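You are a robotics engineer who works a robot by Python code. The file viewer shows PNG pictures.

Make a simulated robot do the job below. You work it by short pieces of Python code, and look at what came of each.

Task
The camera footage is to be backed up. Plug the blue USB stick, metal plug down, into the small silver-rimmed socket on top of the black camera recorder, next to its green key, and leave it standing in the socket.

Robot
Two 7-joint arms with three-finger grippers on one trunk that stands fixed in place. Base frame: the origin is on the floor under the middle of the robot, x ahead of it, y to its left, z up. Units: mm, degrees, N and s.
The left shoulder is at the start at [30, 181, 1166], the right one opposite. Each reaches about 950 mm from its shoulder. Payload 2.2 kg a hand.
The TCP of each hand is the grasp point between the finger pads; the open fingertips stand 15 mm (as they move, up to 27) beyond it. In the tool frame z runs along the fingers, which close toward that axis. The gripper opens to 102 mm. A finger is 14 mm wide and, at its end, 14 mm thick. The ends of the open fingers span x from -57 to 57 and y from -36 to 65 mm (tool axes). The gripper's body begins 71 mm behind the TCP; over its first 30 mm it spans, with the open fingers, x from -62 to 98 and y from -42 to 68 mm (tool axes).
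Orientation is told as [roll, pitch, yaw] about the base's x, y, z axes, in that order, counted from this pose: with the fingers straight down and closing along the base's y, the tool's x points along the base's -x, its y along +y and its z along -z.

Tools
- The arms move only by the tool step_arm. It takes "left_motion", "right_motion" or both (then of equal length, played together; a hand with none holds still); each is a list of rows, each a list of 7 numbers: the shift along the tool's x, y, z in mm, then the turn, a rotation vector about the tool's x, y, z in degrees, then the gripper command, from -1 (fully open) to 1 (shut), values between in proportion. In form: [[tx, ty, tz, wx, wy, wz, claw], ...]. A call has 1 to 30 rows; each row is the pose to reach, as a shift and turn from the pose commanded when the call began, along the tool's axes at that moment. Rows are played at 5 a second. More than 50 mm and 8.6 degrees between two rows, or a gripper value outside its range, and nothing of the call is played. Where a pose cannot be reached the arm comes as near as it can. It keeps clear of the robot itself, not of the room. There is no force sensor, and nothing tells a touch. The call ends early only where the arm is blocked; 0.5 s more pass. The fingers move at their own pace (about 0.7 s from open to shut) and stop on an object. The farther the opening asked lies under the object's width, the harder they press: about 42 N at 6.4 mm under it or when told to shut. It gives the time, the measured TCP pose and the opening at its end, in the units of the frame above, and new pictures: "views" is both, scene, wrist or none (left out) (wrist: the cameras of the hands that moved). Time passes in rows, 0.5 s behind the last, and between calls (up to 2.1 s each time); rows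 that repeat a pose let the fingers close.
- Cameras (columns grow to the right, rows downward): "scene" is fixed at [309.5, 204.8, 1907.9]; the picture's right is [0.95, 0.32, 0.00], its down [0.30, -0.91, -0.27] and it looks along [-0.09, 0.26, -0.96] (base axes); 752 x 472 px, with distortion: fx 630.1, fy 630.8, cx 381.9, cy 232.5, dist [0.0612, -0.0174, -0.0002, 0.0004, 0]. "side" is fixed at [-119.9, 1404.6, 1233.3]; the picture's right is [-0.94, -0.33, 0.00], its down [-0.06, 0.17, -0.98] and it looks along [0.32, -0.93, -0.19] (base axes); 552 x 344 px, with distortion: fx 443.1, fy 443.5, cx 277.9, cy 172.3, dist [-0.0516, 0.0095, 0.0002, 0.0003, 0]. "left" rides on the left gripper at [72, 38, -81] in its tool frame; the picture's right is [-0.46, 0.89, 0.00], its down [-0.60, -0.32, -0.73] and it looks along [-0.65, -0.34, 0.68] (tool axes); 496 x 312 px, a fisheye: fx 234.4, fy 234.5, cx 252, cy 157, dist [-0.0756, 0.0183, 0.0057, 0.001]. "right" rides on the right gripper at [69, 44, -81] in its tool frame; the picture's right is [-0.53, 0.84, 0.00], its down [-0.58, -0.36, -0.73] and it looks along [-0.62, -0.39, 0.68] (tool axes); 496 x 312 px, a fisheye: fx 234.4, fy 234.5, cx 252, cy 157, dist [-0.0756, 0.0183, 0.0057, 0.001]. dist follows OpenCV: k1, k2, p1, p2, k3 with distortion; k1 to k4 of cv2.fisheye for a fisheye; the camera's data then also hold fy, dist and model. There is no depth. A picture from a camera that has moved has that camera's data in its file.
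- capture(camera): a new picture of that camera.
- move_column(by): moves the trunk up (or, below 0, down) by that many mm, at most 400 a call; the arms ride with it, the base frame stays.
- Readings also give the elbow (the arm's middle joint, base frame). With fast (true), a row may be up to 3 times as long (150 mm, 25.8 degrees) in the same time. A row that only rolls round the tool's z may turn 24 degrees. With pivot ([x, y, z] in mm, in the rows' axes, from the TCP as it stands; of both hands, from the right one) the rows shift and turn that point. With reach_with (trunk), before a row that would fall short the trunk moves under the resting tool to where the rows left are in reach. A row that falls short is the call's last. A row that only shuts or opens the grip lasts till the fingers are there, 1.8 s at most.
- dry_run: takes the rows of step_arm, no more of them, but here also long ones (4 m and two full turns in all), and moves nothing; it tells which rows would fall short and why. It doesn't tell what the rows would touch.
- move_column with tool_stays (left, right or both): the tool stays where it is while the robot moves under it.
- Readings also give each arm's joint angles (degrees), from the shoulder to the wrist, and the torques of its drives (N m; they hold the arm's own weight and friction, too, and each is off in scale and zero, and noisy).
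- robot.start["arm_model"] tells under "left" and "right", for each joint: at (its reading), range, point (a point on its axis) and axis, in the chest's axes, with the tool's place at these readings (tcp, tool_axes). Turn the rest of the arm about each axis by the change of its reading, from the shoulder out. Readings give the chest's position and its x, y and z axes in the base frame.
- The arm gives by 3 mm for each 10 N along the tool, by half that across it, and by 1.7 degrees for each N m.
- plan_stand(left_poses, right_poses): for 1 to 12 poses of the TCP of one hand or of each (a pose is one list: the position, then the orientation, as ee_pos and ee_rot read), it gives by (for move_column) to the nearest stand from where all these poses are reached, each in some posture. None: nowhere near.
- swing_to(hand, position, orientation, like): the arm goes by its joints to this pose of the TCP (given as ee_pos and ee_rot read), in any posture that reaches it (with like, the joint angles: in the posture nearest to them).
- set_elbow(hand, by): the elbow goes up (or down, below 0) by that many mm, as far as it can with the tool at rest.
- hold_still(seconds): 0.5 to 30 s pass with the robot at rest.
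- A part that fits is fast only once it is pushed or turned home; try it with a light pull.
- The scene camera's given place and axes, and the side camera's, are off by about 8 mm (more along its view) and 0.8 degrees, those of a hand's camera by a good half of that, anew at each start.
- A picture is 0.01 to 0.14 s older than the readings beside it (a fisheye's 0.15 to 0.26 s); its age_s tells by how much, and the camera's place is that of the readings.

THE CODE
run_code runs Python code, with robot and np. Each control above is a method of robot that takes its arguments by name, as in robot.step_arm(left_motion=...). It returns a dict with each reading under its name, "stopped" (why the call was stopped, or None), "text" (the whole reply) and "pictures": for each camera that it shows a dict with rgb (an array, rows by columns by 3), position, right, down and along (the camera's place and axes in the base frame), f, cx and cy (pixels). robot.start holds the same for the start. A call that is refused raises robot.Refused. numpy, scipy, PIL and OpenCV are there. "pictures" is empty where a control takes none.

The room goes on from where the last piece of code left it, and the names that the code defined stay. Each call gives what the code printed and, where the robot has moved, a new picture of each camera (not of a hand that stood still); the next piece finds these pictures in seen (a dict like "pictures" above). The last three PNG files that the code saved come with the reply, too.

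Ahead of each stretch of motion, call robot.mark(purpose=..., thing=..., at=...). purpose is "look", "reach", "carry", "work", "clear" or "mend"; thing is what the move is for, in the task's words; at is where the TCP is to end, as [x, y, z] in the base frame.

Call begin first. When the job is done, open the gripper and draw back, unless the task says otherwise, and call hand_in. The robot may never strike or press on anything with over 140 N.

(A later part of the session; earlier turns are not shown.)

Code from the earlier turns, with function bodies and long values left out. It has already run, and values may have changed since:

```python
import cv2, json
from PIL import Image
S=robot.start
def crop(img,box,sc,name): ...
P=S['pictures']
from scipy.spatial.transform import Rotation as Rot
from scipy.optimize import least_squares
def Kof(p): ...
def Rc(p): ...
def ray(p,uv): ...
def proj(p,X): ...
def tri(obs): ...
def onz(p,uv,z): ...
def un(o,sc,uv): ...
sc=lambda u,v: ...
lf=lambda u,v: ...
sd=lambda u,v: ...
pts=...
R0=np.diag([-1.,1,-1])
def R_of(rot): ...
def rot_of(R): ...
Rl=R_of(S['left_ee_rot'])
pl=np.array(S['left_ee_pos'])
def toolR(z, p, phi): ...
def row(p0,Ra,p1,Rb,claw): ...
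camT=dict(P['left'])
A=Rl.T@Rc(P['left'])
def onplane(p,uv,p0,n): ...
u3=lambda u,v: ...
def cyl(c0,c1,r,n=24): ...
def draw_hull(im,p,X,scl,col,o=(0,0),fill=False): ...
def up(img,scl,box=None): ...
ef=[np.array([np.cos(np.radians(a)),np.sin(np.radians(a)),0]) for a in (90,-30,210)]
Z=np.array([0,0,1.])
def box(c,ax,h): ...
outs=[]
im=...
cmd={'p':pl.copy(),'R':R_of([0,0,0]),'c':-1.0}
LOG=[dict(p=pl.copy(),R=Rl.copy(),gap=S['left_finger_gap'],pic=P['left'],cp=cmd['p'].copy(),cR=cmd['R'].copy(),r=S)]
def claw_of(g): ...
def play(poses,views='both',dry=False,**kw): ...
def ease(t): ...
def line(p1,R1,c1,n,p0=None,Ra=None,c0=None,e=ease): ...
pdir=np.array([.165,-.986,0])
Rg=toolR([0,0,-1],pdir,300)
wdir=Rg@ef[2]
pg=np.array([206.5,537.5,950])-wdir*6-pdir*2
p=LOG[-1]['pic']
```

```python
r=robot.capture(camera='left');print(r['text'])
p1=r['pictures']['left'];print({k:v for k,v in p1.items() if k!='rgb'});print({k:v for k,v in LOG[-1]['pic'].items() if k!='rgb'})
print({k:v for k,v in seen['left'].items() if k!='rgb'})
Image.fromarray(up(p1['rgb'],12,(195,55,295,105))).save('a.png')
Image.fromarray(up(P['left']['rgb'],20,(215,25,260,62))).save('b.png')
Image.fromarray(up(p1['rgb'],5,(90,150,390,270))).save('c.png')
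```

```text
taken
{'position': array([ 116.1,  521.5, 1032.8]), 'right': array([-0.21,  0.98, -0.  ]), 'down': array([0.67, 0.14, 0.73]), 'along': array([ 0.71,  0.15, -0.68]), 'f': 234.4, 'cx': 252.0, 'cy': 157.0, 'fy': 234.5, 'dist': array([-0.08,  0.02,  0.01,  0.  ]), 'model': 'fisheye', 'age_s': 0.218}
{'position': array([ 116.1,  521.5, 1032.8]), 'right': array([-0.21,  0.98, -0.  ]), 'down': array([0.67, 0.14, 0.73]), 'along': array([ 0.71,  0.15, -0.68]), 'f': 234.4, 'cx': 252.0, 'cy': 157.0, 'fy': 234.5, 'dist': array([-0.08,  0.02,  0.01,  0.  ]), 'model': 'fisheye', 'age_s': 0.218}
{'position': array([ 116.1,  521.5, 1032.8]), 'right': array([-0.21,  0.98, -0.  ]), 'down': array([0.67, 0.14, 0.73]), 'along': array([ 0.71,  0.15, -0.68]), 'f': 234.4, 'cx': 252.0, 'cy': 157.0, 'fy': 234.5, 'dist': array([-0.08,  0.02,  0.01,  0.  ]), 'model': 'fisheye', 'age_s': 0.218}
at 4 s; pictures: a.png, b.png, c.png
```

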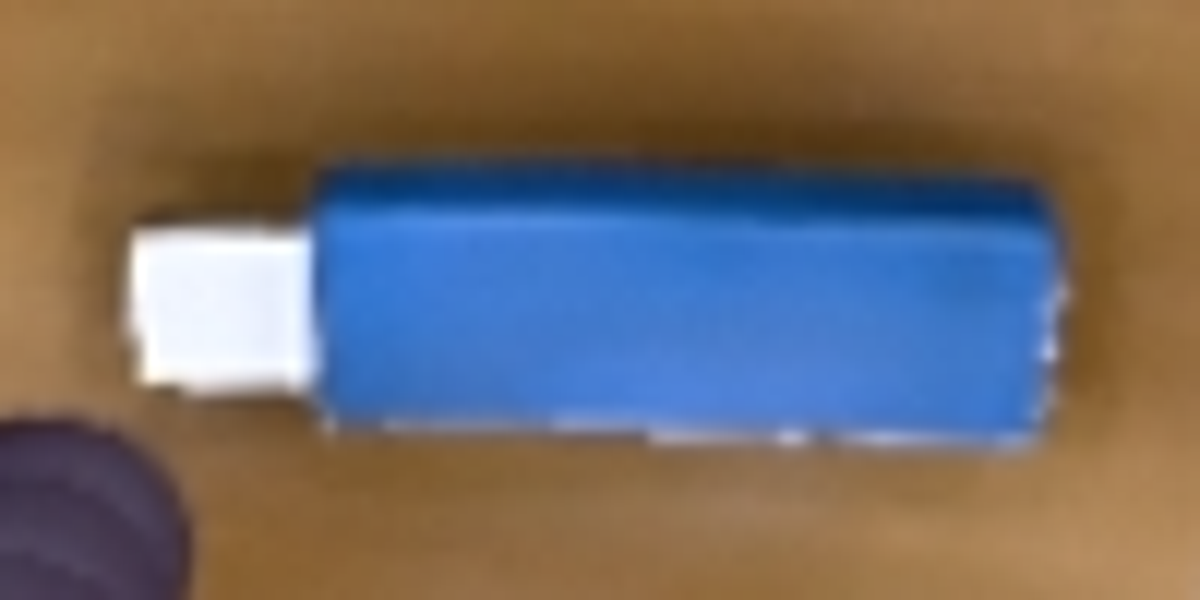

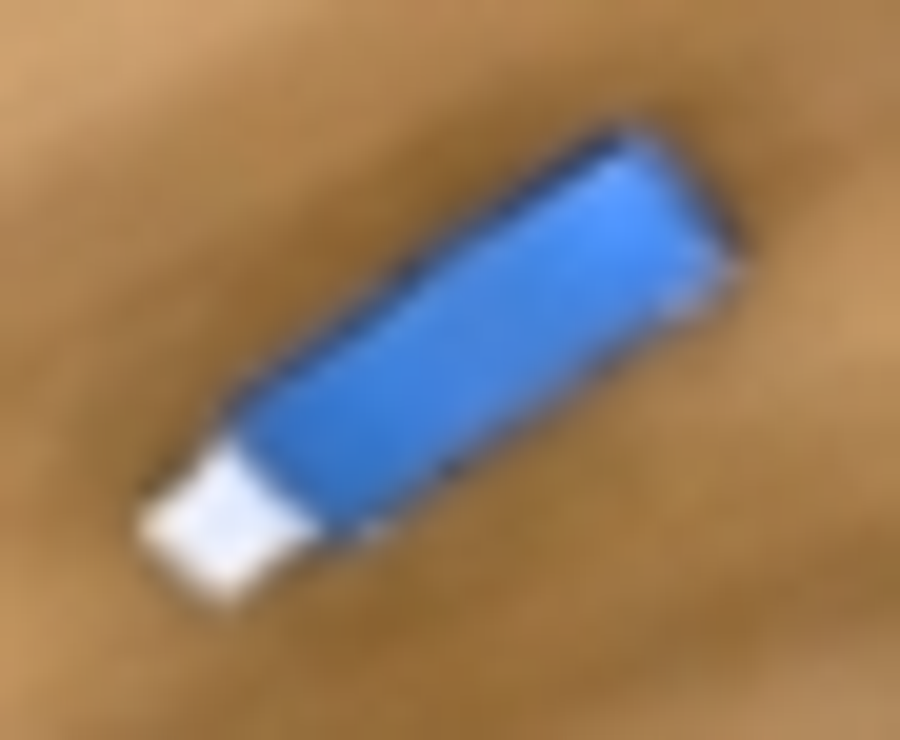

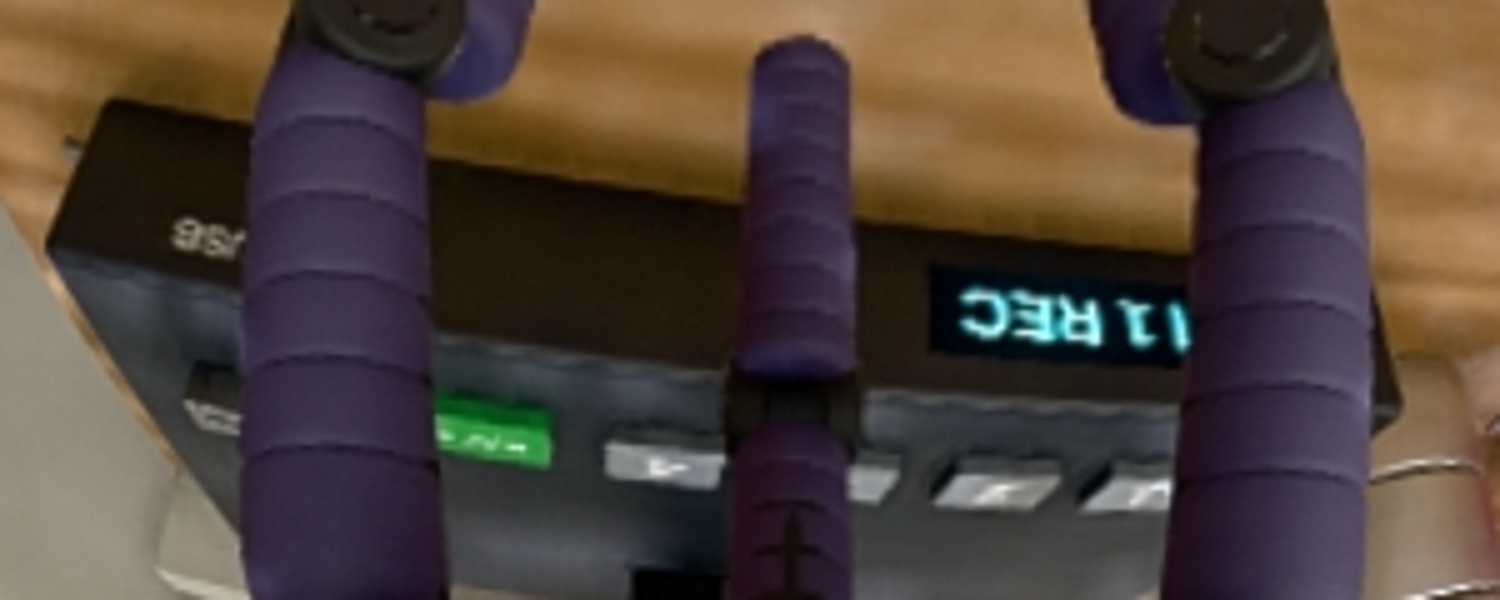

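```python
from scipy import ndimage as ndi
LOG[1]['pic']=p1
print(LOG[0]['R'].T@Rc(LOG[0]['pic'])*100);print(LOG[1]['R'].T@Rc(LOG[1]['pic'])*100)
def orth(A):
    U,_,Vt=np.linalg.svd(A);return U@Vt
RcT0=orth(LOG[0]['R'].T@Rc(LOG[0]['pic'])+LOG[1]['R'].T@Rc(LOG[1]['pic']));tc0=np.array([72,38,-81.])
def mkcam(base,pos,R):
    c={k:base[k] for k in('f','fy','cx','cy','dist','model')};c['position']=pos;c['right'],c['down'],c['along']=R.T;return c
def camtool(x): return mkcam(P['left'],tc0+x[:3],Rot.from_rotvec(np.radians(x[3:6])).as_matrix()@RcT0)
def purple(img):
    f=img.astype(float);return (f[...,2]-f[...,1])/(f.sum(2)/3+20)
def contour_pts(img,th=0.10,s=4):
    m=cv2.resize(purple(img).astype(np.float32),None,fx=s,fy=s,interpolation=cv2.INTER_CUBIC)>th
    cs,_=cv2.findContours(m.astype(np.uint8),cv2.RETR_LIST,cv2.CHAIN_APPROX_NONE)
    return (np.vstack([c.reshape(-1,2) for c in cs if len(c)>200])+.5)/s-.5
for i,nm in((0,'a.png'),(1,'b.png')):
    im=up(LOG[i]['pic']['rgb'],5,(90,70,410,270))
    for q in contour_pts(LOG[i]['pic']['rgb'])[::3]:
        cv2.circle(im,tuple(((q-(90,70)+.5)*5-.5).round().astype(int).tolist()),1,(255,255,0),-1)
    Image.fromarray(im).save(nm)
```

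```text
[[-46.34 -60.43 -64.82]
 [ 88.62 -31.62 -33.88]
 [ -0.02 -73.14  68.2 ]]
[[-46.41 -60.44 -64.75]
 [ 88.58 -31.76 -33.84]
 [ -0.11 -73.05  68.29]]
at 4 s; pictures: a.png, b.png
```

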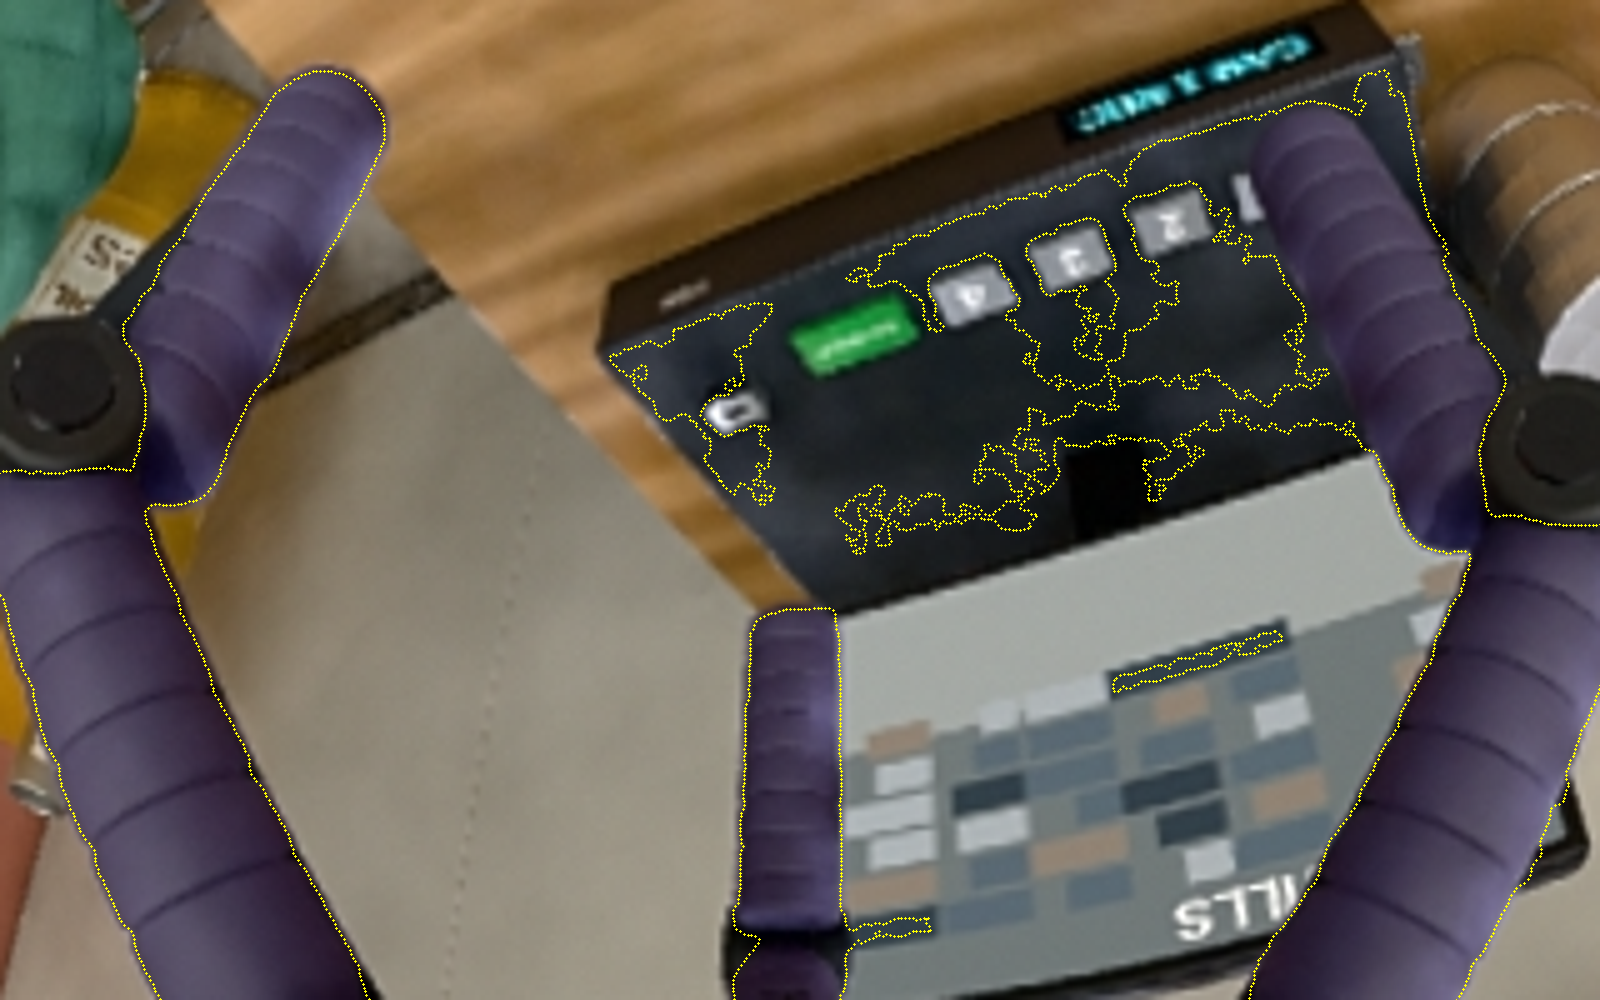

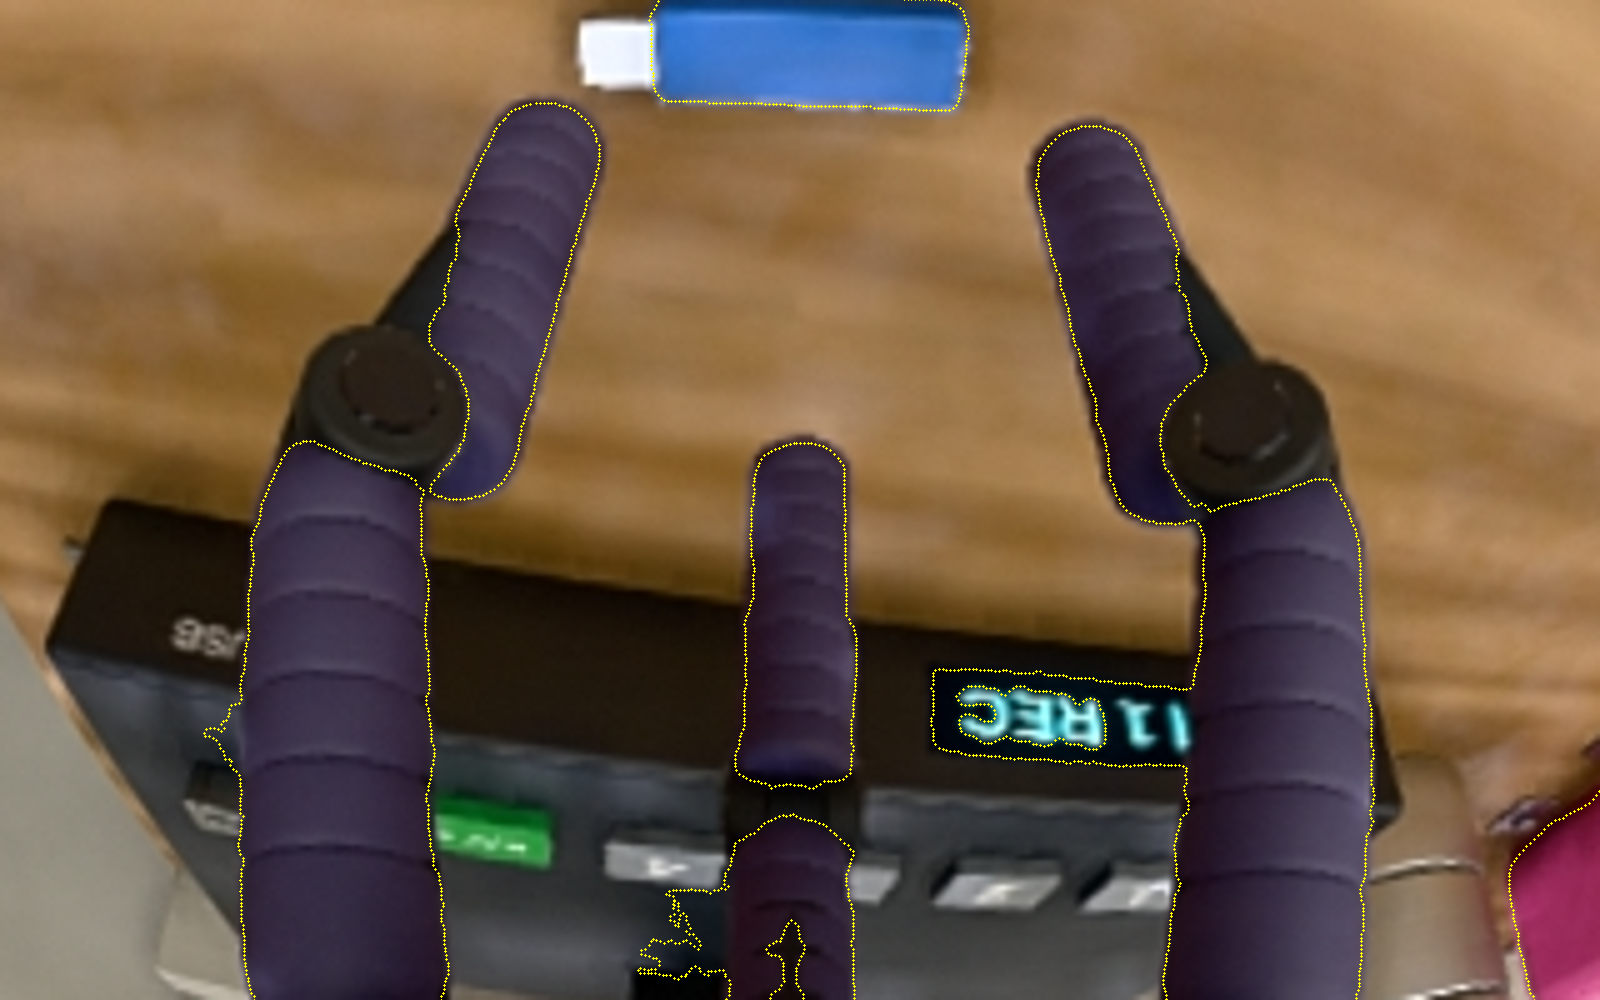

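```python
def hull_of(cam,X):
    uv=proj(cam,X);idx=cv2.convexHull(uv.astype(np.float32),returnPoints=False).ravel();return uv[idx]
def sdist(H,Q):
    # signed distance to convex polygon (max of edge half planes)
    a=H;b=np.roll(H,-1,0);t=b-a;L=np.linalg.norm(t,axis=1);k=L>1e-3;a=a[k];t=t[k]/L[k,None];n=np.c_[t[:,1],-t[:,0]]
    n*=np.sign(((a-H.mean(0))*n).sum(1))[:,None]
    return (Q@n.T-(a*n).sum(1)).max(1)
def edge_pts(img,H,ok,rng=2.5,step=1.5,minG=4):
    f=img.astype(np.float32);out=[];c=H.mean(0)
    Hc=np.vstack([H,H[:1]]);s=np.r_[0,np.cumsum(np.linalg.norm(np.diff(Hc,axis=0),axis=1))]
    at=lambda t:np.array([np.interp(t%s[-1],s,Hc[:,0]),np.interp(t%s[-1],s,Hc[:,1])])
    ds=np.arange(-rng-1,rng+1.01,.1)
    for t in np.arange(0,s[-1],step):
        q=at(t)
        if not ok(q): continue
        d=at(t+.7)-at(t-.7);d/=np.linalg.norm(d);n=np.array([d[1],-d[0]]);n*=np.sign(n@(q-c))
        xy=(q+np.outer(ds,n)).astype(np.float32)
        v=cv2.remap(f,xy[None,:,0],xy[None,:,1],cv2.INTER_CUBIC)[0]
        g=np.linalg.norm(ndi.gaussian_filter1d(v,5,axis=0,order=1,mode='nearest'),axis=1)*10
        g2=g[10:-10];j=g2.argmax()
        if 0<j<len(g2)-1 and g2[j]>minG: out.append(q+n*ds[10+j])
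    return np.array(out).reshape(-1,2)
def pad(k,r,zt,rho,Lp): return cyl(ef[k]*r+Z*zt,ef[k]*r+Z*(zt-Lp),rho,36)
u5=lambda q:(np.array(q)-(90,70)+.5)*5-.5
oks={(0,1):lambda q:(lambda u:u[1]<200 or (u[0]>190 and u[0]+0.55*u[1]>420))(u5(q)),
     (0,0):lambda q:(lambda u:u[1]<230 or (u[0]<1460 and u[0]-0.45*u[1]<1230))(u5(q)),
     (0,2):lambda q:u5(q)[1]<900,
     (1,1):lambda q:(lambda u:u[1]<215 or (u[0]>450 and u[0]+0.25*u[1]>565))(u5(q)),
     (1,0):lambda q:(lambda u:u[1]<240 or (u[0]<1180 and u[0]-0.25*u[1]<1060))(u5(q)),
     (1,2):lambda q:u5(q)[1]<760}
rois={(0,1):(120,60,400,520),(0,2):(720,600,845,900),(1,1):(440,90,620,510),(1,0):(1020,110,1190,530),(1,2):(720,430,870,760)}
E={}
for (i,k),b in rois.items():
    q=contour_pts(LOG[i]['pic']['rgb'])[::6];u=u5(q)
    E[i,k]=np.array([a for a,c in zip(q,u) if b[0]<c[0]<b[2] and b[1]<c[1]<b[3] and oks[i,k](a)])
# x: cam6, rho, Lp, r0,z0,r1,z1
def fres(x):
    c=camtool(x);out=[]
    for (i,k),Q in E.items():
        out.append(sdist(hull_of(c,pad(k,x[8+2*i],x[9+2*i],x[6],x[7])),Q)/1.0)
    return np.concatenate(out)
def prior(x): return np.r_[x[:3]/3,x[3:6]/.4,(x[6]-7)/.5,(x[8]-57)/.7,(x[9]-15)/.7,(x[10]-33.8)/.7]
x=np.r_[np.zeros(6),7,45,57,15,33.8,25]
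for it in range(4):
    s=least_squares(lambda x:np.r_[fres(x),prior(x)],x,loss='soft_l1');x=s.x;print(x,np.std(fres(x)))
    c=camtool(x)
    E={(i,k):edge_pts(LOG[i]['pic']['rgb'],hull_of(c,pad(k,x[8+2*i],x[9+2*i],x[6],x[7])),oks[i,k]) for (i,k) in oks}
print(np.sqrt(np.diag(np.linalg.inv(s.jac.T@s.jac))))
xf=x.copy()
for i,nm in((0,'a.png'),(1,'b.png')):
    im=up(LOG[i]['pic']['rgb'],5,(90,70,410,270))
    for k in range(3):
        draw_hull(im,c,pad(k,x[8+2*i],x[9+2*i],x[6],x[7]),5,(0,255,0),(90,70))
        for q in E[i,k]: cv2.circle(im,tuple(u5(q).round().astype(int).tolist()),2,(255,255,0),-1)
    Image.fromarray(im).save(nm)
```

```text
[ 1.79  1.79  0.74 -0.02  1.01  0.08  6.09 44.47 56.66 14.96 34.47 26.06] 2.36500911611245
[ 1.82  1.66  1.23  0.09  0.93 -0.07  6.52 44.58 56.76 14.94 34.29 26.34] 0.5946754873676987
[ 1.74  1.68  1.23  0.09  0.98 -0.06  6.52 44.93 56.76 14.94 34.3  26.67] 0.6253266750407483
[ 1.69  1.62  1.27  0.07  1.03 -0.08  6.52 44.88 56.77 14.94 34.3  26.75] 0.6180490443271728
[0.86 0.5  1.25 0.14 0.2  0.07 0.08 0.57 0.63 0.69 0.38 0.75]
at 4 s; pictures: a.png, b.png
```

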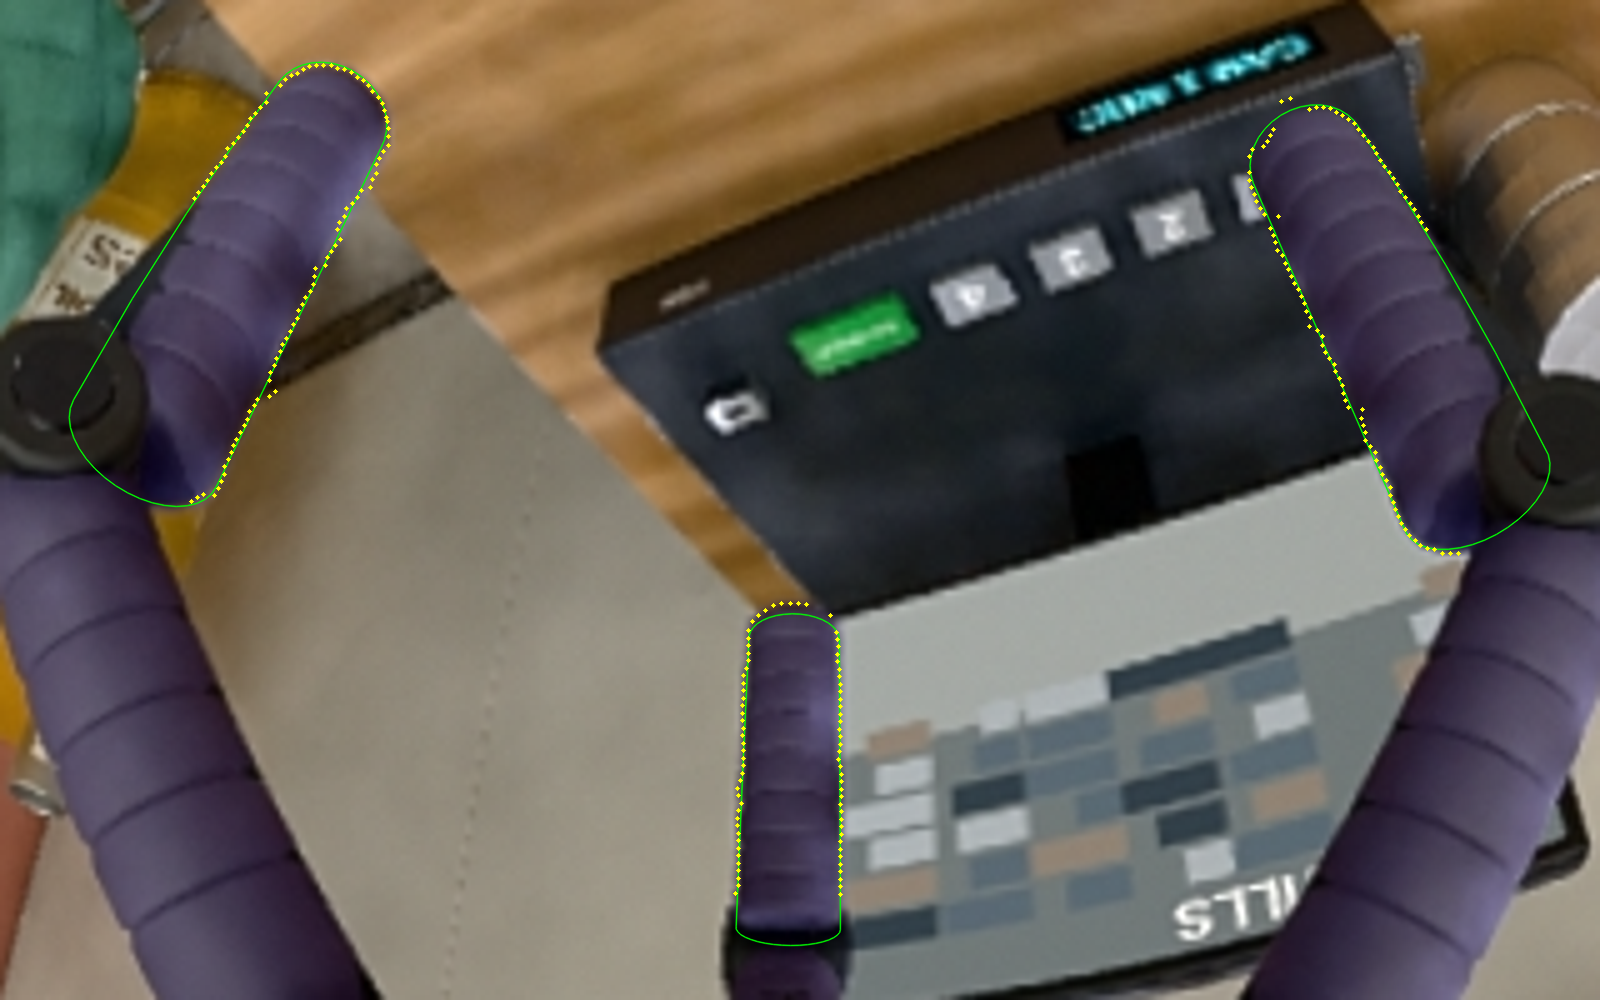

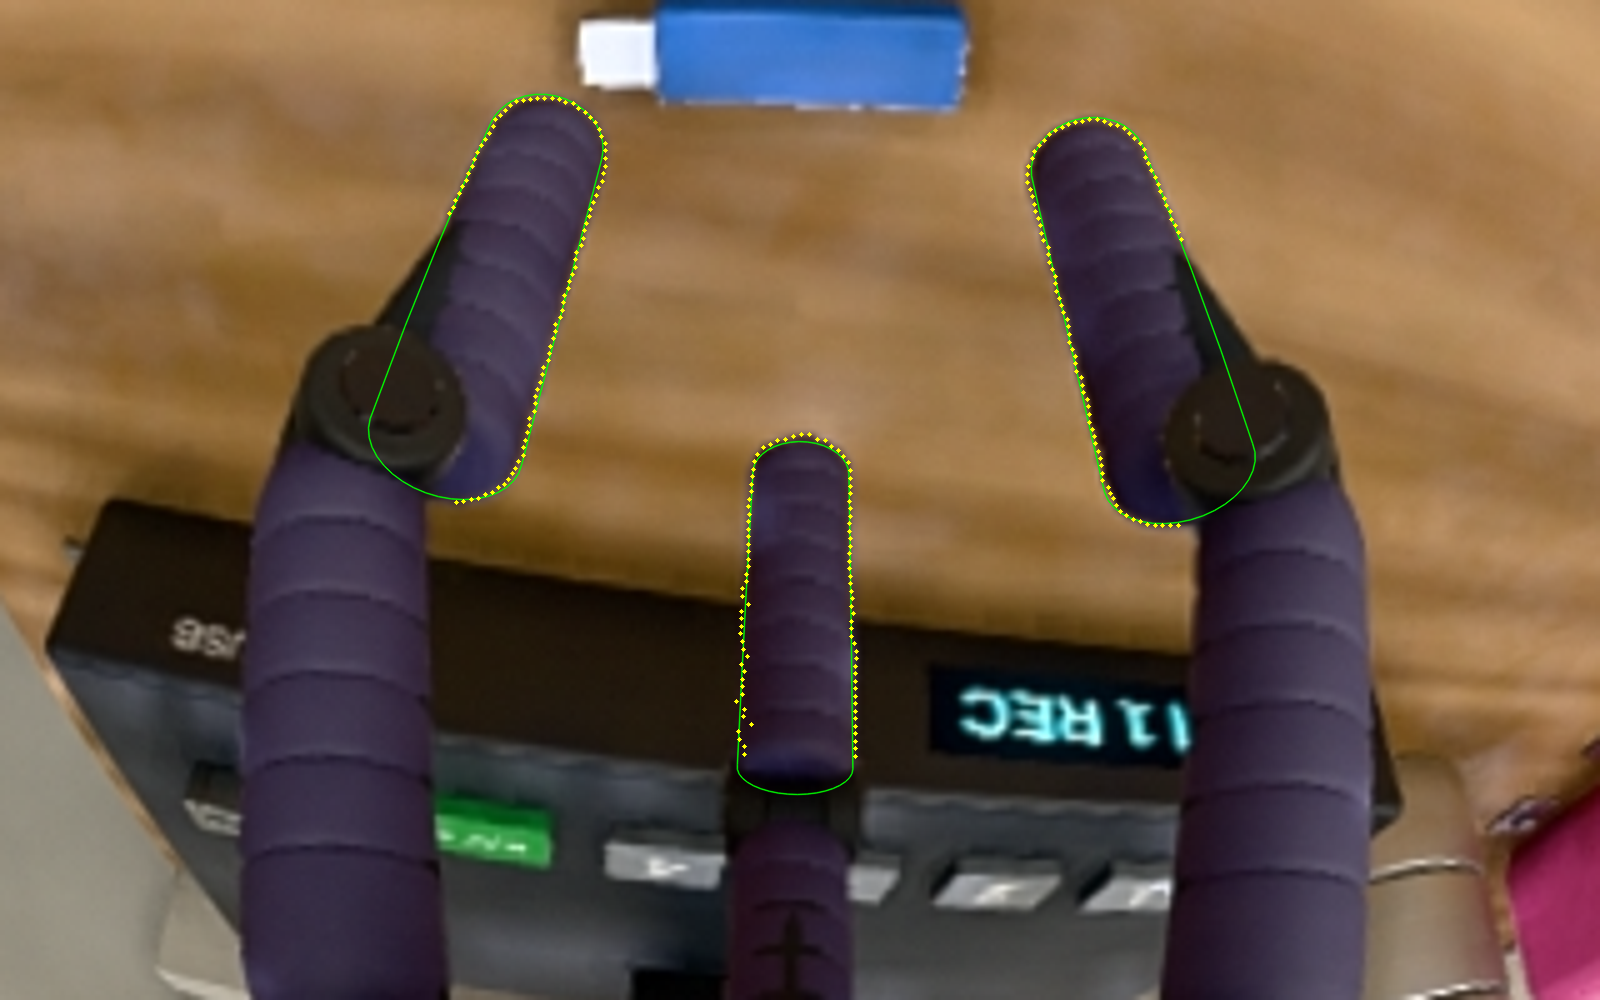

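```python
def pad2(k,r,zt,rho,Lp,fil,tilt,tap):
    t=np.linspace(0,2*np.pi,32,endpoint=False);e=ef[k];u=np.cross(Z,e);out=[]
    prof=[(rho-fil+fil*np.sin(a),-fil+fil*np.cos(a)) for a in np.linspace(0,np.pi/2,5)]
    prof+=[(rho+tap*s,-Lp*s) for s in(.25,.5,.75)]+[(rho+tap-fil+fil*np.cos(a),-Lp+fil-fil*np.sin(a)) for a in np.linspace(0,np.pi/2,4)]
    for rr,dz in prof: out.append(e*(r-dz*np.radians(tilt))+Z*(zt+dz)+rr*(np.outer(np.cos(t),e)+np.outer(np.sin(t),u)))
    return np.vstack(out)
def padx(x,i,k): return pad2(k,x[8+2*i],x[9+2*i],x[6],x[7],x[12],x[13],x[14])
def fres(x):
    c=camtool(x);return np.concatenate([sdist(hull_of(c,padx(x,i,k)),Q) for (i,k),Q in E.items()])
def prior(x): return np.r_[x[:3]/3,x[3:6]/.4,(x[6]-7)/.5,(x[8]-57)/.7,(x[9]-15)/.7,(x[10]-33.8)/.7,(x[12]-2)/2,x[13]/2,x[14]/.5]
x=np.r_[xf,2,0,0]
for it in range(3):
    s=least_squares(lambda x:np.r_[fres(x),prior(x)],x,loss='soft_l1');x=s.x;print(x,np.std(fres(x)))
    c=camtool(x)
    E={(i,k):edge_pts(LOG[i]['pic']['rgb'],hull_of(c,padx(x,i,k)),oks[i,k],rng=2) for (i,k) in oks}
print(np.sqrt(np.diag(np.linalg.inv(s.jac.T@s.jac))))
xf2=x.copy()
def tcp_from_cam(L):
    R=orth(Rc(L['pic']))@RcT0.T;return L['pic']['position']-R@tc0,R
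def camw(x,p,R): 
    c=camtool(x);return mkcam(c,p+R@c['position'],R@Rc(c))
a1=lambda u,v:un((195,55),12,(u,v));a0=lambda u,v:un((215,25),20,(u,v));c1=lambda u,v:un((90,150),5,(u,v))
corn={'FL':(a0(222,432),a1(315,205)),'FR':(a0(340,548),a1(322,425)),'BL':(a0(640,135),a1(1062,228)),'BR':(a0(740,275),a1(1040,445)),
'PL':(a0(135,525),a1(128,230)),'PR':(a0(225,608),a1(138,385)),
'rec_top':(un((190,10),6,(116,776)),c1(47,250)),'rec_bot':(un((190,10),6,(133,698)),c1(108,98)),'k4':(un((190,10),6,(567,716)),c1(662,467))}
for nm,xx in(('nom',np.zeros(6)),('f1',xf),('f2',xf2)):
    cs=[camw(xx,*tcp_from_cam(LOG[i])) for i in(0,1)];print(nm)
    for k,(q0,q1) in corn.items():
        X,e=tri([(cs[0],q0),(cs[1],q1)]);print('  ',k,X,e)
```

```text
[ 3.62  2.63  1.25  0.6   0.06 -0.08  6.66 46.65 56.77 14.94 34.05 26.41  1.75  1.45  0.09] 0.45261156252119655
[ 3.8   2.71  1.61  0.67 -0.03 -0.11  6.67 46.15 56.79 14.92 34.05 26.37  1.45  1.51  0.1 ] 0.38226259102972143
[ 3.81  2.76  1.47  0.7  -0.04 -0.1   6.67 46.45 56.79 14.93 34.04 26.35  1.69  1.54  0.1 ] 0.37822276239399827
[0.87 0.5  1.38 0.13 0.18 0.07 0.09 1.32 0.61 0.69 0.37 0.74 0.9  0.22 0.14]
nom
   FL [200.29 512.88 866.82] [1.3, 1.3]
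   FR [217.42 515.93 866.  ] [0.9, 0.9]
   BL [192.22 561.7  865.97] [1.0, 1.0]
   BR [208.29 563.85 868.62] [1.6, 1.6]
   PL [205.29 500.19 864.62] [1.6, 1.6]
   PR [218.56 502.17 862.36] [1.2, 1.2]
   rec_top [357.7  377.8  911.69] [0.2, 0.2]
   rec_bot [362.25 374.45 858.76] [0.4, 0.4]
   k4 [400.63 540.67 920.6 ] [0.9, 0.9]
f1
   FL [191.78 513.25 868.58] [1.3, 1.3]
   FR [208.37 516.33 867.93] [1.7, 1.7]
   BL [185.6  561.32 861.9 ] [1.8, 1.8]
   BR [201.41 563.47 865.19] [1.1, 1.1]
   PL [195.8  501.29 868.75] [1.0, 1.0]
   PR [208.69 503.21 866.26] [1.3, 1.3]
   rec_top [343.92 383.65 914.09] [0.5, 0.5]
   rec_bot [346.11 381.14 864.4 ] [0.7, 0.7]
   k4 [390.85 541.08 916.96] [0.9, 0.9]
f2
   FL [196.64 511.06 867.37] [1.7, 1.7]
   FR [213.8  514.09 866.4 ] [1.3, 1.3]
   BL [188.49 559.65 866.04] [1.2, 1.2]
   BR [204.56 561.87 868.54] [1.9, 1.9]
   PL [201.71 498.38 865.22] [1.9, 1.9]
   PR [214.99 500.34 862.89] [1.6, 1.6]
   rec_top [354.77 376.43 913.32] [0.3, 0.3]
   rec_bot [359.11 372.85 860.83] [0.7, 0.7]
   k4 [396.25 539.79 921.6 ] [1.0, 1.0]
at 4 s; pictures: none, as the robot has not moved
```

```python
LOG[1]['scene']=seen['scene'];LOG[1]['side']=seen['side'];LOG[0]['scene']=P['scene'];LOG[0]['side']=P['side']
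def padw(x,i,k,p,R): return padx(x,i,k)@R.T+p
p_,R_=tcp_from_cam(LOG[1])
for nm,cn,b,s_ in(('a.png','side',(235,180,315,275),12),('b.png','scene',(350,160,430,235),12)):
    im=up(LOG[1][cn]['rgb'],s_,b)
    for k in range(3): draw_hull(im,LOG[1][cn],padw(xf2,1,k,p_,R_),s_,(0,255,0),b[:2])
    Image.fromarray(im).save(nm)
Image.fromarray(up(LOG[1]['scene']['rgb'],24,(470,282,505,317))).save('c.png')
```

```text
at 4 s; pictures: a.png, b.png, c.png
```

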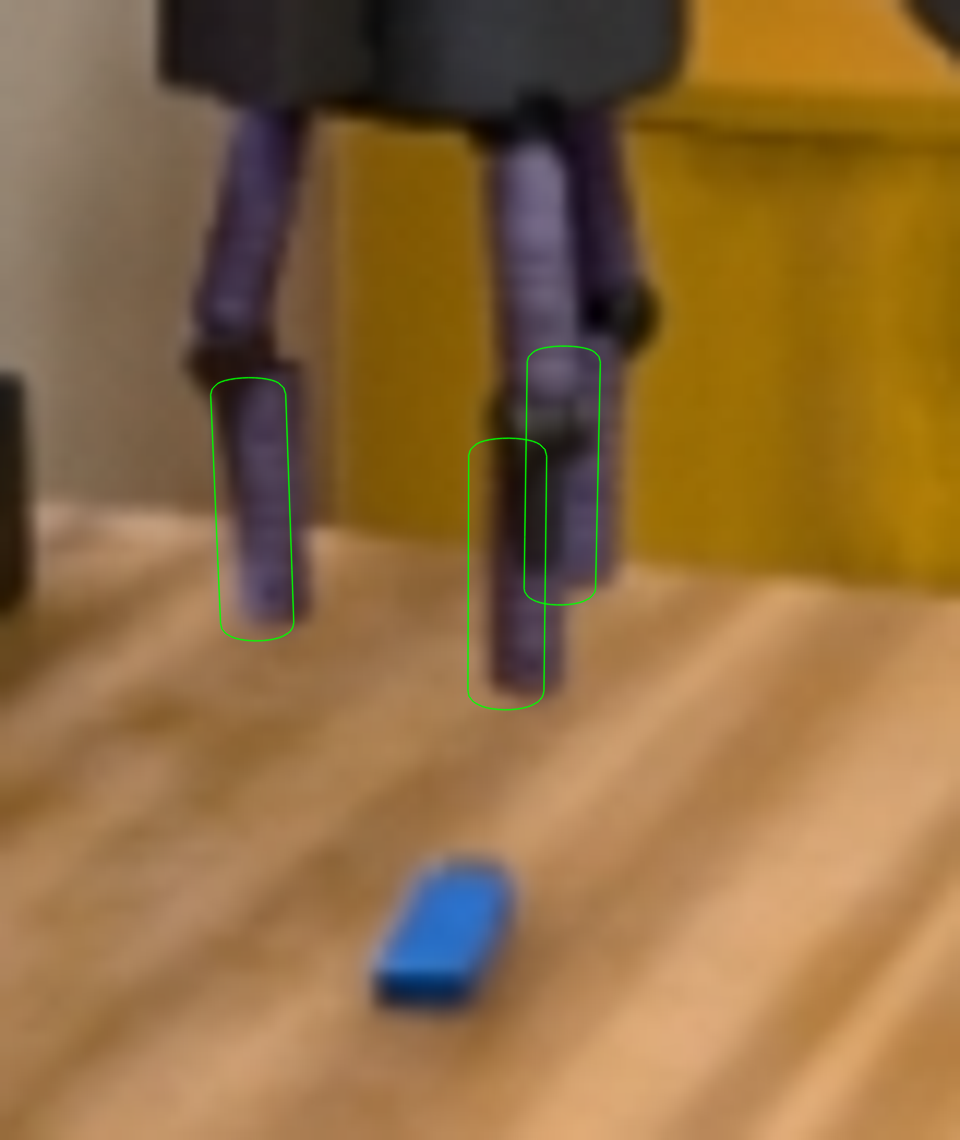

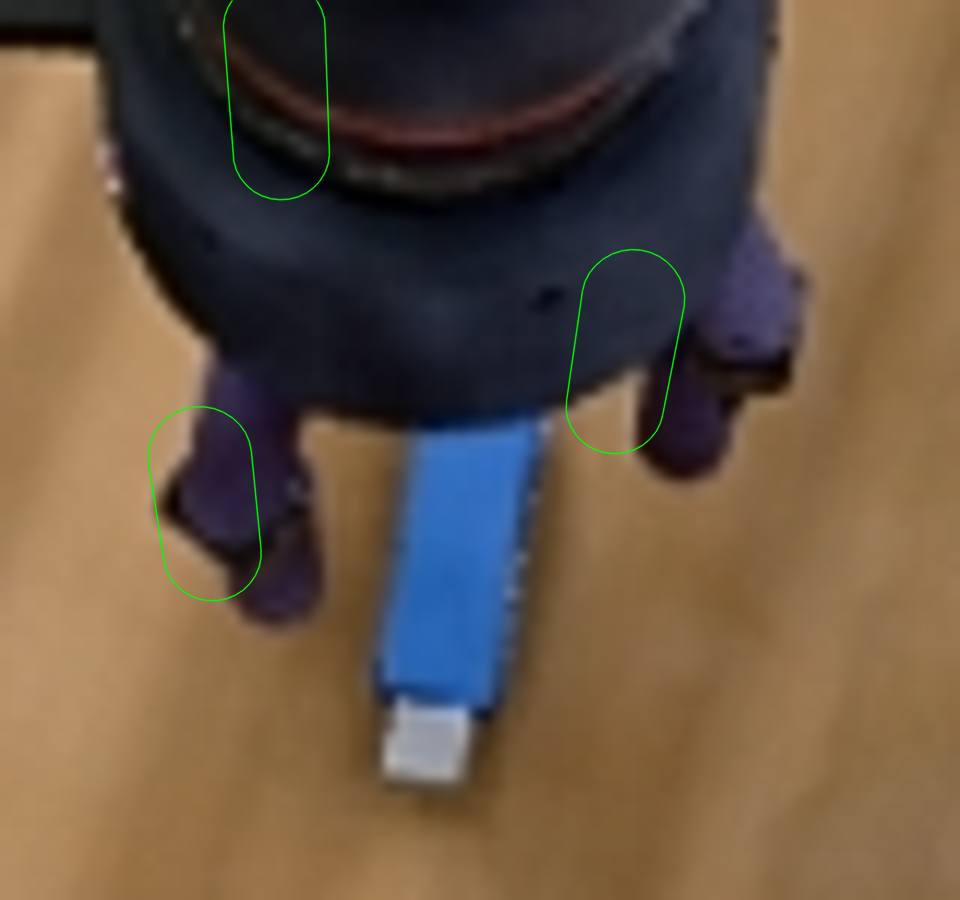

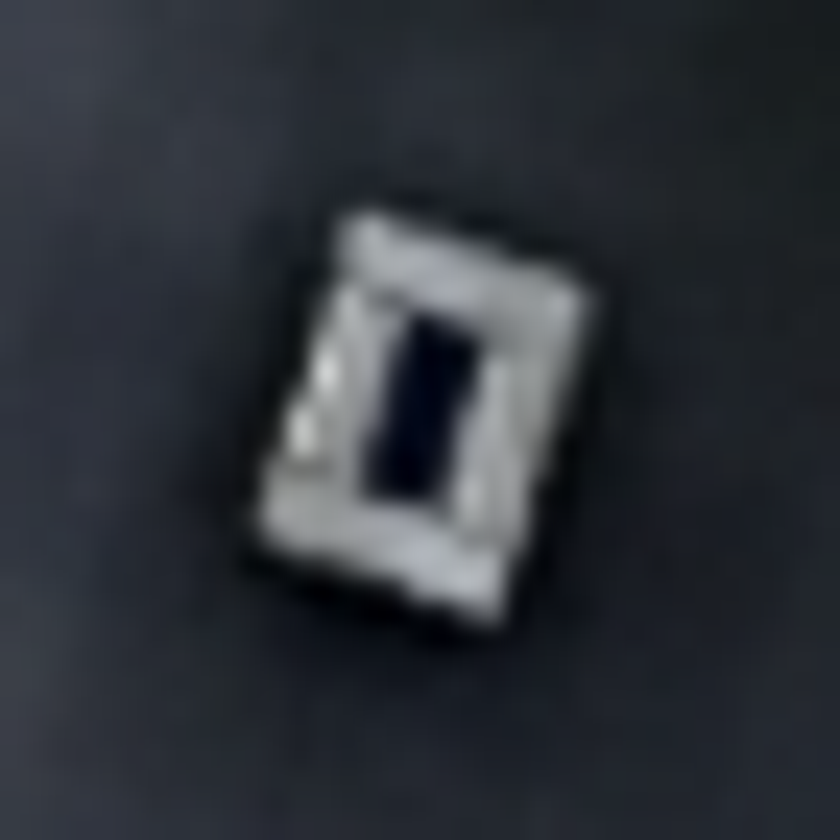

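```python
PAR={} # name -> [value, prior mean, prior sigma]
def addp(n,v,sig,mean=None):
    v=np.atleast_1d(np.array(v,float));PAR[n]=[v.copy(),v.copy() if mean is None else np.atleast_1d(np.array(mean,float)),np.ones(len(v))*np.array(sig,float)]
def getX(): return {n:v[0] for n,v in PAR.items()}
addp('hc',xf2[:6],[3,3,3,.4,.4,.4],np.zeros(6))
addp('fg',[6.67,46.4,1.7,1.5,.1],[.5,3,2,2,.5],[7,45,2,1,0])
addp('f0',[56.8,15],[.7,.7],[57,15]);addp('f1',[34,26.3],[.7,.7],[33.8,26])
addp('scene',np.zeros(6),[5,5,8,.6,.6,.6]);addp('side',np.zeros(6),[5,8,5,.6,.6,.6])
def addview(i,sp=.7,sr=.08):
    LOG[i]['pe'],LOG[i]['Re']=tcp_from_cam(LOG[i]);addp('d%d'%i,np.zeros(6),[sp]*3+[sr]*3)
addview(0);addview(1)
rv=lambda w:Rot.from_rotvec(np.radians(w)).as_matrix()
def pose(X,i): d=X['d%d'%i];return LOG[i]['pe']+d[:3],rv(d[3:])@LOG[i]['Re']
def cam(X,cn,i=None):
    if cn=='left': return camw(X['hc'],*pose(X,i))
    if cn=='tool': return camtool(X['hc'])
    d=X[cn];return mkcam(P[cn],P[cn]['position']+d[:3],rv(d[3:])@orth(Rc(P[cn])))
def padT(X,i,k): g=X['fg'];f=X['f%d'%i];return pad2(k,f[0],f[1],*g)
def padW(X,i,k): p,R=pose(X,i);return padT(X,i,k)@R.T+p
addp('st',[202,537,9.5],[50,50,50]);addp('tz',[859],50)
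addp('dim',[48.5,17,8,12,12,4.5],[5,3,3,1,.5,.5])
def rbox(c,ax,h,rad=0.):
    out=[]
    for a in np.linspace(-1,1,5):
        for b in(-1,1):
            for d in(-1,1):
                base=np.array([a*(h[0]-rad),b*(h[1]-rad),d*(h[2]-rad)])
                if rad==0: out.append(base);continue
                sa=np.sign(a) if abs(a)==1 else 0
                for v in((sa,0,0),(0,b,0),(0,0,d),(sa*.707,b*.707,0),(sa*.707,0,d*.707),(0,b*.707,d*.707),(sa*.577,b*.577,d*.577)): out.append(base+rad*np.array(v))
    return np.array(c)+np.array(out)@np.array(ax)
def stickframe(X):
    x,y,a=X['st'];a=np.radians(a);p=np.array([np.sin(a),-np.cos(a),0]);w=np.cross(Z,p)
    return np.array([x,y,X['tz'][0]+X['dim'][2]/2]),[p,w,Z]
def body(X,fr): c,ax=fr;d=X['dim'];return rbox(c,ax,d[:3]/2,.8)
def plug(X,fr): c,ax=fr;d=X['dim'];return rbox(c+ax[0]*(d[0]+d[3])/2,ax,d[3:]/2)
SIL={} # key -> dict(cn,i,fn,ok,Q,sig,img)
PTS=[] # (cn,i,fn,uv,sig)
def addsil(key,cn,i,fn,ok,sig=1.,Q=None,img=None):
    SIL[key]=dict(cn=cn,i=i,fn=fn,ok=ok,sig=sig,Q=Q,img=img if img is not None else (LOG[i]['pic'] if cn in('left','tool') else LOG[i][cn])['rgb'])
def refresh(keys=None,rng=1.5):
    X=getX()
    for k,s in SIL.items():
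        if keys is None or k in keys: s['Q']=edge_pts(s['img'],hull_of(cam(X,s['cn'],s['i']),s['fn'](X)),s['ok'],rng=rng,step=1.5)
def resid(X,detail=False):
    out={};cc={}
    def C(cn,i):
        if (cn,i) not in cc: cc[cn,i]=cam(X,cn,i)
        return cc[cn,i]
    for k,s in SIL.items():
        if s['Q'] is not None and len(s['Q']): out[k]=sdist(hull_of(C(s['cn'],s['i']),s['fn'](X)),s['Q'])/(1 if detail else s['sig'])
    for j,(nm,cn,i,fn,uv,sig) in enumerate(PTS): out[nm,cn,i,j]=(proj(C(cn,i),fn(X))[0]-uv)/(1 if detail else sig)
    return out
def solve(free=None,show=()):
    names=[n for n in PAR if free is None or n in free];sz=np.cumsum([0]+[len(PAR[n][0]) for n in names])
    def f(v):
        X=getX();X.update({n:v[sz[j]:sz[j+1]] for j,n in enumerate(names)})
        r=np.concatenate(list(resid(X).values()));r=np.sign(r)*np.sqrt(2*1.5**2*(np.sqrt(1+(r/1.5)**2)-1))
        return np.concatenate([r]+[(X[n]-PAR[n][1])/PAR[n][2] for n in names])
    def J(v):
        f0=f(v);return np.array([(f(v+1e-2*e)-f0)/1e-2 for e in np.eye(len(v))]).T
    s=least_squares(f,np.concatenate([PAR[n][0] for n in names]),jac=J,max_nfev=12,ftol=1e-4)
    cov=np.linalg.inv(s.jac.T@s.jac);sd_=np.sqrt(np.diag(cov))
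    for j,n in enumerate(names):
        PAR[n][0]=s.x[sz[j]:sz[j+1]]
        if show=='all' or n in show: print(n,PAR[n][0],'+-',sd_[sz[j]:sz[j+1]])
    print('cost',round(s.cost,1),len(s.fun));return names,sz,cov
def addpt(nm,cn,i,uv,sig=.7,fn=None):
    PTS.append((nm,cn,i,fn if fn else (lambda X,nm=nm:X[nm]),np.array(uv,float),sig))
for (i,k) in oks: addsil(('pad',i,k),'tool',i,lambda X,i=i,k=k:padT(X,i,k),oks[i,k],Q=E[i,k])
def stp(a,b,pl=False):
    def fn(X):
        c,ax=stickframe(X);d=X['dim']
        return c+ax[0]*(d[0]/2+d[3])+ax[1]*b*d[4]/2+Z*d[5]/2 if pl else c+ax[0]*a*d[0]/2+ax[1]*b*d[1]/2+Z*d[2]/2
    return fn
for k,(a,b,pl_) in dict(FL=(1,-1,0),FR=(1,1,0),BL=(-1,-1,0),BR=(-1,1,0),PL=(1,-1,1),PR=(1,1,1)).items():
    for i in(0,1): addpt(k,'left',i,corn[k][i],1.,stp(a,b,pl_))
s6=lambda u,v:un((360,170),6,(u,v));d6=lambda u,v:un((130,180),6,(u,v));l6=lambda u,v:un((190,10),6,(u,v))
for k,(a,b,pl_,q) in dict(BL=(-1,-1,0,(150,128)),BR=(-1,1,0,(214,132)),PL=(1,-1,1,(130,329)),PR=(1,1,1,(171,333))).items(): addpt(k,'scene',0,s6(*q),.7,stp(a,b,pl_))
for k,(a,b,pl_,q) in dict(BL=(-1,-1,0,(867,486)),BR=(-1,1,0,(816,485))).items(): addpt(k,'side',0,d6(*q),.7,stp(a,b,pl_))
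for k in('sock','green','k4','k3','k2','corner_top'):
    addp(k,tri(pts[k])[0],200)
    for (pc,uv),cn in zip(pts[k],('scene','left','side')): addpt(k,cn,0,uv,.6)
addpt('corner_top','left',1,corn['rec_top'][1],.7);addpt('k4','left',1,corn['k4'][1],.7)
recb=lambda X:np.r_[X['corner_top'][:2],X['tz'][0]]
addpt('recb','left',0,corn['rec_bot'][0],.8,recb);addpt('recb','left',1,corn['rec_bot'][1],.8,recb);addpt('recb','side',0,d6(645,301),.7,recb);addpt('recb','scene',0,s6(520,917),1,recb)
tipc=lambda i,k:(lambda X:pose(X,i)[0]+pose(X,i)[1]@(ef[k]*X['f%d'%i][0]+Z*X['f%d'%i][1]))
for k,q in((2,(275,612)),(0,(527,683)),(1,(580,575))): addpt('tip','side',1,un((235,180),12,q),.7,tipc(1,k))
for k,q in((2,(683,435)),(1,(277,582))): addpt('tip','scene',1,un((350,160),12,q),.7,tipc(1,k))
for k,q in((2,(494,733)),(0,(552,748)),(1,(835,735))): addpt('tip','side',0,un((190,0),7,q),.7,tipc(0,k))
for k,q in((2,(805,765)),(1,(280,600))): addpt('tip','scene',0,un((290,0),7,q),.7,tipc(0,k))
import time;t=time.time()
solve(show='all');print(time.time()-t)
for k,v in resid(getX(),True).items():
    if len(v)==2 and np.abs(v).max()>.8: print(k,v)
```

```text
hc [ 4.37  2.97  0.18  0.59  0.06 -0.11] +- [0.55 0.33 0.93 0.1  0.13 0.06]
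fg [ 6.73 46.98  1.68  1.44  0.09] +- [0.07 1.03 0.76 0.2  0.13]
f0 [57.33 14.71] +- [0.36 0.49]
f1 [34.39 26.31] +- [0.22 0.5 ]
scene [ 0.53  3.94  5.92 -0.25  0.4   0.5 ] +- [3.17 3.52 3.65 0.19 0.17 0.19]
side [ 2.43 -4.51 -1.29  0.24 -0.05  0.15] +- [3.22 4.29 3.42 0.23 0.19 0.22]
d0 [-0.39  0.02 -0.15  0.02  0.03 -0.  ] +- [0.59 0.59 0.64 0.07 0.07 0.08]
d1 [ 0.34 -0.06  0.13  0.01 -0.   -0.  ] +- [0.61 0.6  0.66 0.08 0.08 0.08]
st [199.22 537.34  10.12] +- [0.81 0.7  0.61]
tz [861.91] +- [1.58]
dim [49.   17.48  6.05 12.5  12.03  4.47] +- [0.73 0.72 1.33 0.59 0.45 0.49]
sock [404.67 421.39 928.38] +- [1.4  1.22 1.78]
green [394.39 485.8  922.  ] +- [1.34 1.12 1.72]
k4 [394.23 540.35 922.58] +- [1.31 0.89 1.4 ]
k3 [394.47 585.38 922.23] +- [1.33 1.07 1.65]
k2 [394.73 629.76 921.39] +- [1.34 1.1  1.64]
corner_top [356.66 374.85 912.33] +- [1.25 1.14 1.45]
cost 51.7 720
3.514932870864868
('tip', 'side', 0, 49) [-0.81  0.17]
at 4 s; pictures: none, as the robot has not moved
```

```python
def notnear(cn,i,fn,m=1.5):
    H=hull_of(cam(getX(),cn,i),fn(getX()));return lambda q:sdist(H,q[None])[0]>m
bW=lambda X:body(X,stickframe(X));pW=lambda X:plug(X,stickframe(X))
PAR['dim'][0][2]=7.5;PAR['tz'][0][0]=860.5
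for cn,i in(('left',0),('left',1),('scene',0),('side',0)):
    addsil(('body',cn,i),cn,i,bW,notnear(cn,i,pW,1.) if cn!='side' else (lambda q:True))
    if cn!='side': addsil(('plug',cn,i),cn,i,pW,notnear(cn,i,bW))
for it in range(2):
    refresh([k for k in SIL if k[0]!='pad']);solve(show=('hc','f1','st','tz','dim','sock','d1','corner_top'))
def overlay(cn,i,fns,b,s_,img=None):
    X=getX();im=up(img if img is not None else (LOG[i]['pic'] if cn in('left','tool') else LOG[i][cn])['rgb'],s_,b)
    for fn in fns: draw_hull(im,cam(X,cn,i),fn(X),s_,(0,255,0),b[:2])
    for k,s in SIL.items():
        if s['cn']==cn and s['i']==i and s['Q'] is not None:
            for q in s['Q']: cv2.circle(im,tuple(((q-b[:2]+.5)*s_-.5).round().astype(int).tolist()),2,(255,255,0),-1)
    return im
topW=lambda X:np.array([stp(a,b)(X) for a in np.linspace(-1,1,5) for b in(-1,1)])
Image.fromarray(overlay('left',1,[bW,pW,topW],(195,55,295,105),12)).save('a.png')
Image.fromarray(np.hstack([overlay('side',0,[bW,topW],(255,238,295,278),14),overlay('scene',0,[bW,pW],(368,188,408,228),14)])).save('b.png')
X=getX();print(pose(X,1)[0],LOG[1]['cp'],LOG[1]['p'])
```

```text
hc [ 3.97  2.77  0.33  0.54  0.15 -0.1 ] +- [0.51 0.31 0.89 0.09 0.12 0.06]
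f1 [34.29 26.33] +- [0.2 0.5]
d1 [ 0.57 -0.19  0.03  0.02 -0.   -0.01] +- [0.59 0.59 0.66 0.08 0.08 0.08]
st [199.06 537.19  10.2 ] +- [0.73 0.64 0.3 ]
tz [861.1] +- [1.27]
dim [48.69 16.92  8.22 12.42 11.98  4.47] +- [0.49 0.34 0.66 0.41 0.37 0.47]
sock [404.54 421.55 927.56] +- [1.38 1.2  1.74]
corner_top [356.64 374.92 911.81] +- [1.22 1.12 1.43]
cost 73.6 966
hc [ 3.96  2.76  0.37  0.55  0.15 -0.1 ] +- [0.51 0.31 0.89 0.09 0.12 0.06]
f1 [34.28 26.32] +- [0.2 0.5]
d1 [ 0.57 -0.12  0.05  0.02 -0.   -0.01] +- [0.59 0.59 0.66 0.08 0.08 0.08]
st [199.05 537.27  10.26] +- [0.73 0.64 0.31]
tz [861.13] +- [1.26]
dim [48.61 16.91  8.23 12.45 11.96  4.47] +- [0.49 0.35 0.66 0.41 0.37 0.47]
sock [404.53 421.55 927.59] +- [1.38 1.2  1.73]
corner_top [356.63 374.97 911.83] +- [1.22 1.12 1.41]
cost 75.2 965
[196.33 537.65 951.75] [200.25 538.48 950.  ] [198.1 536.5 951.5]
at 4 s; pictures: a.png, b.png
```

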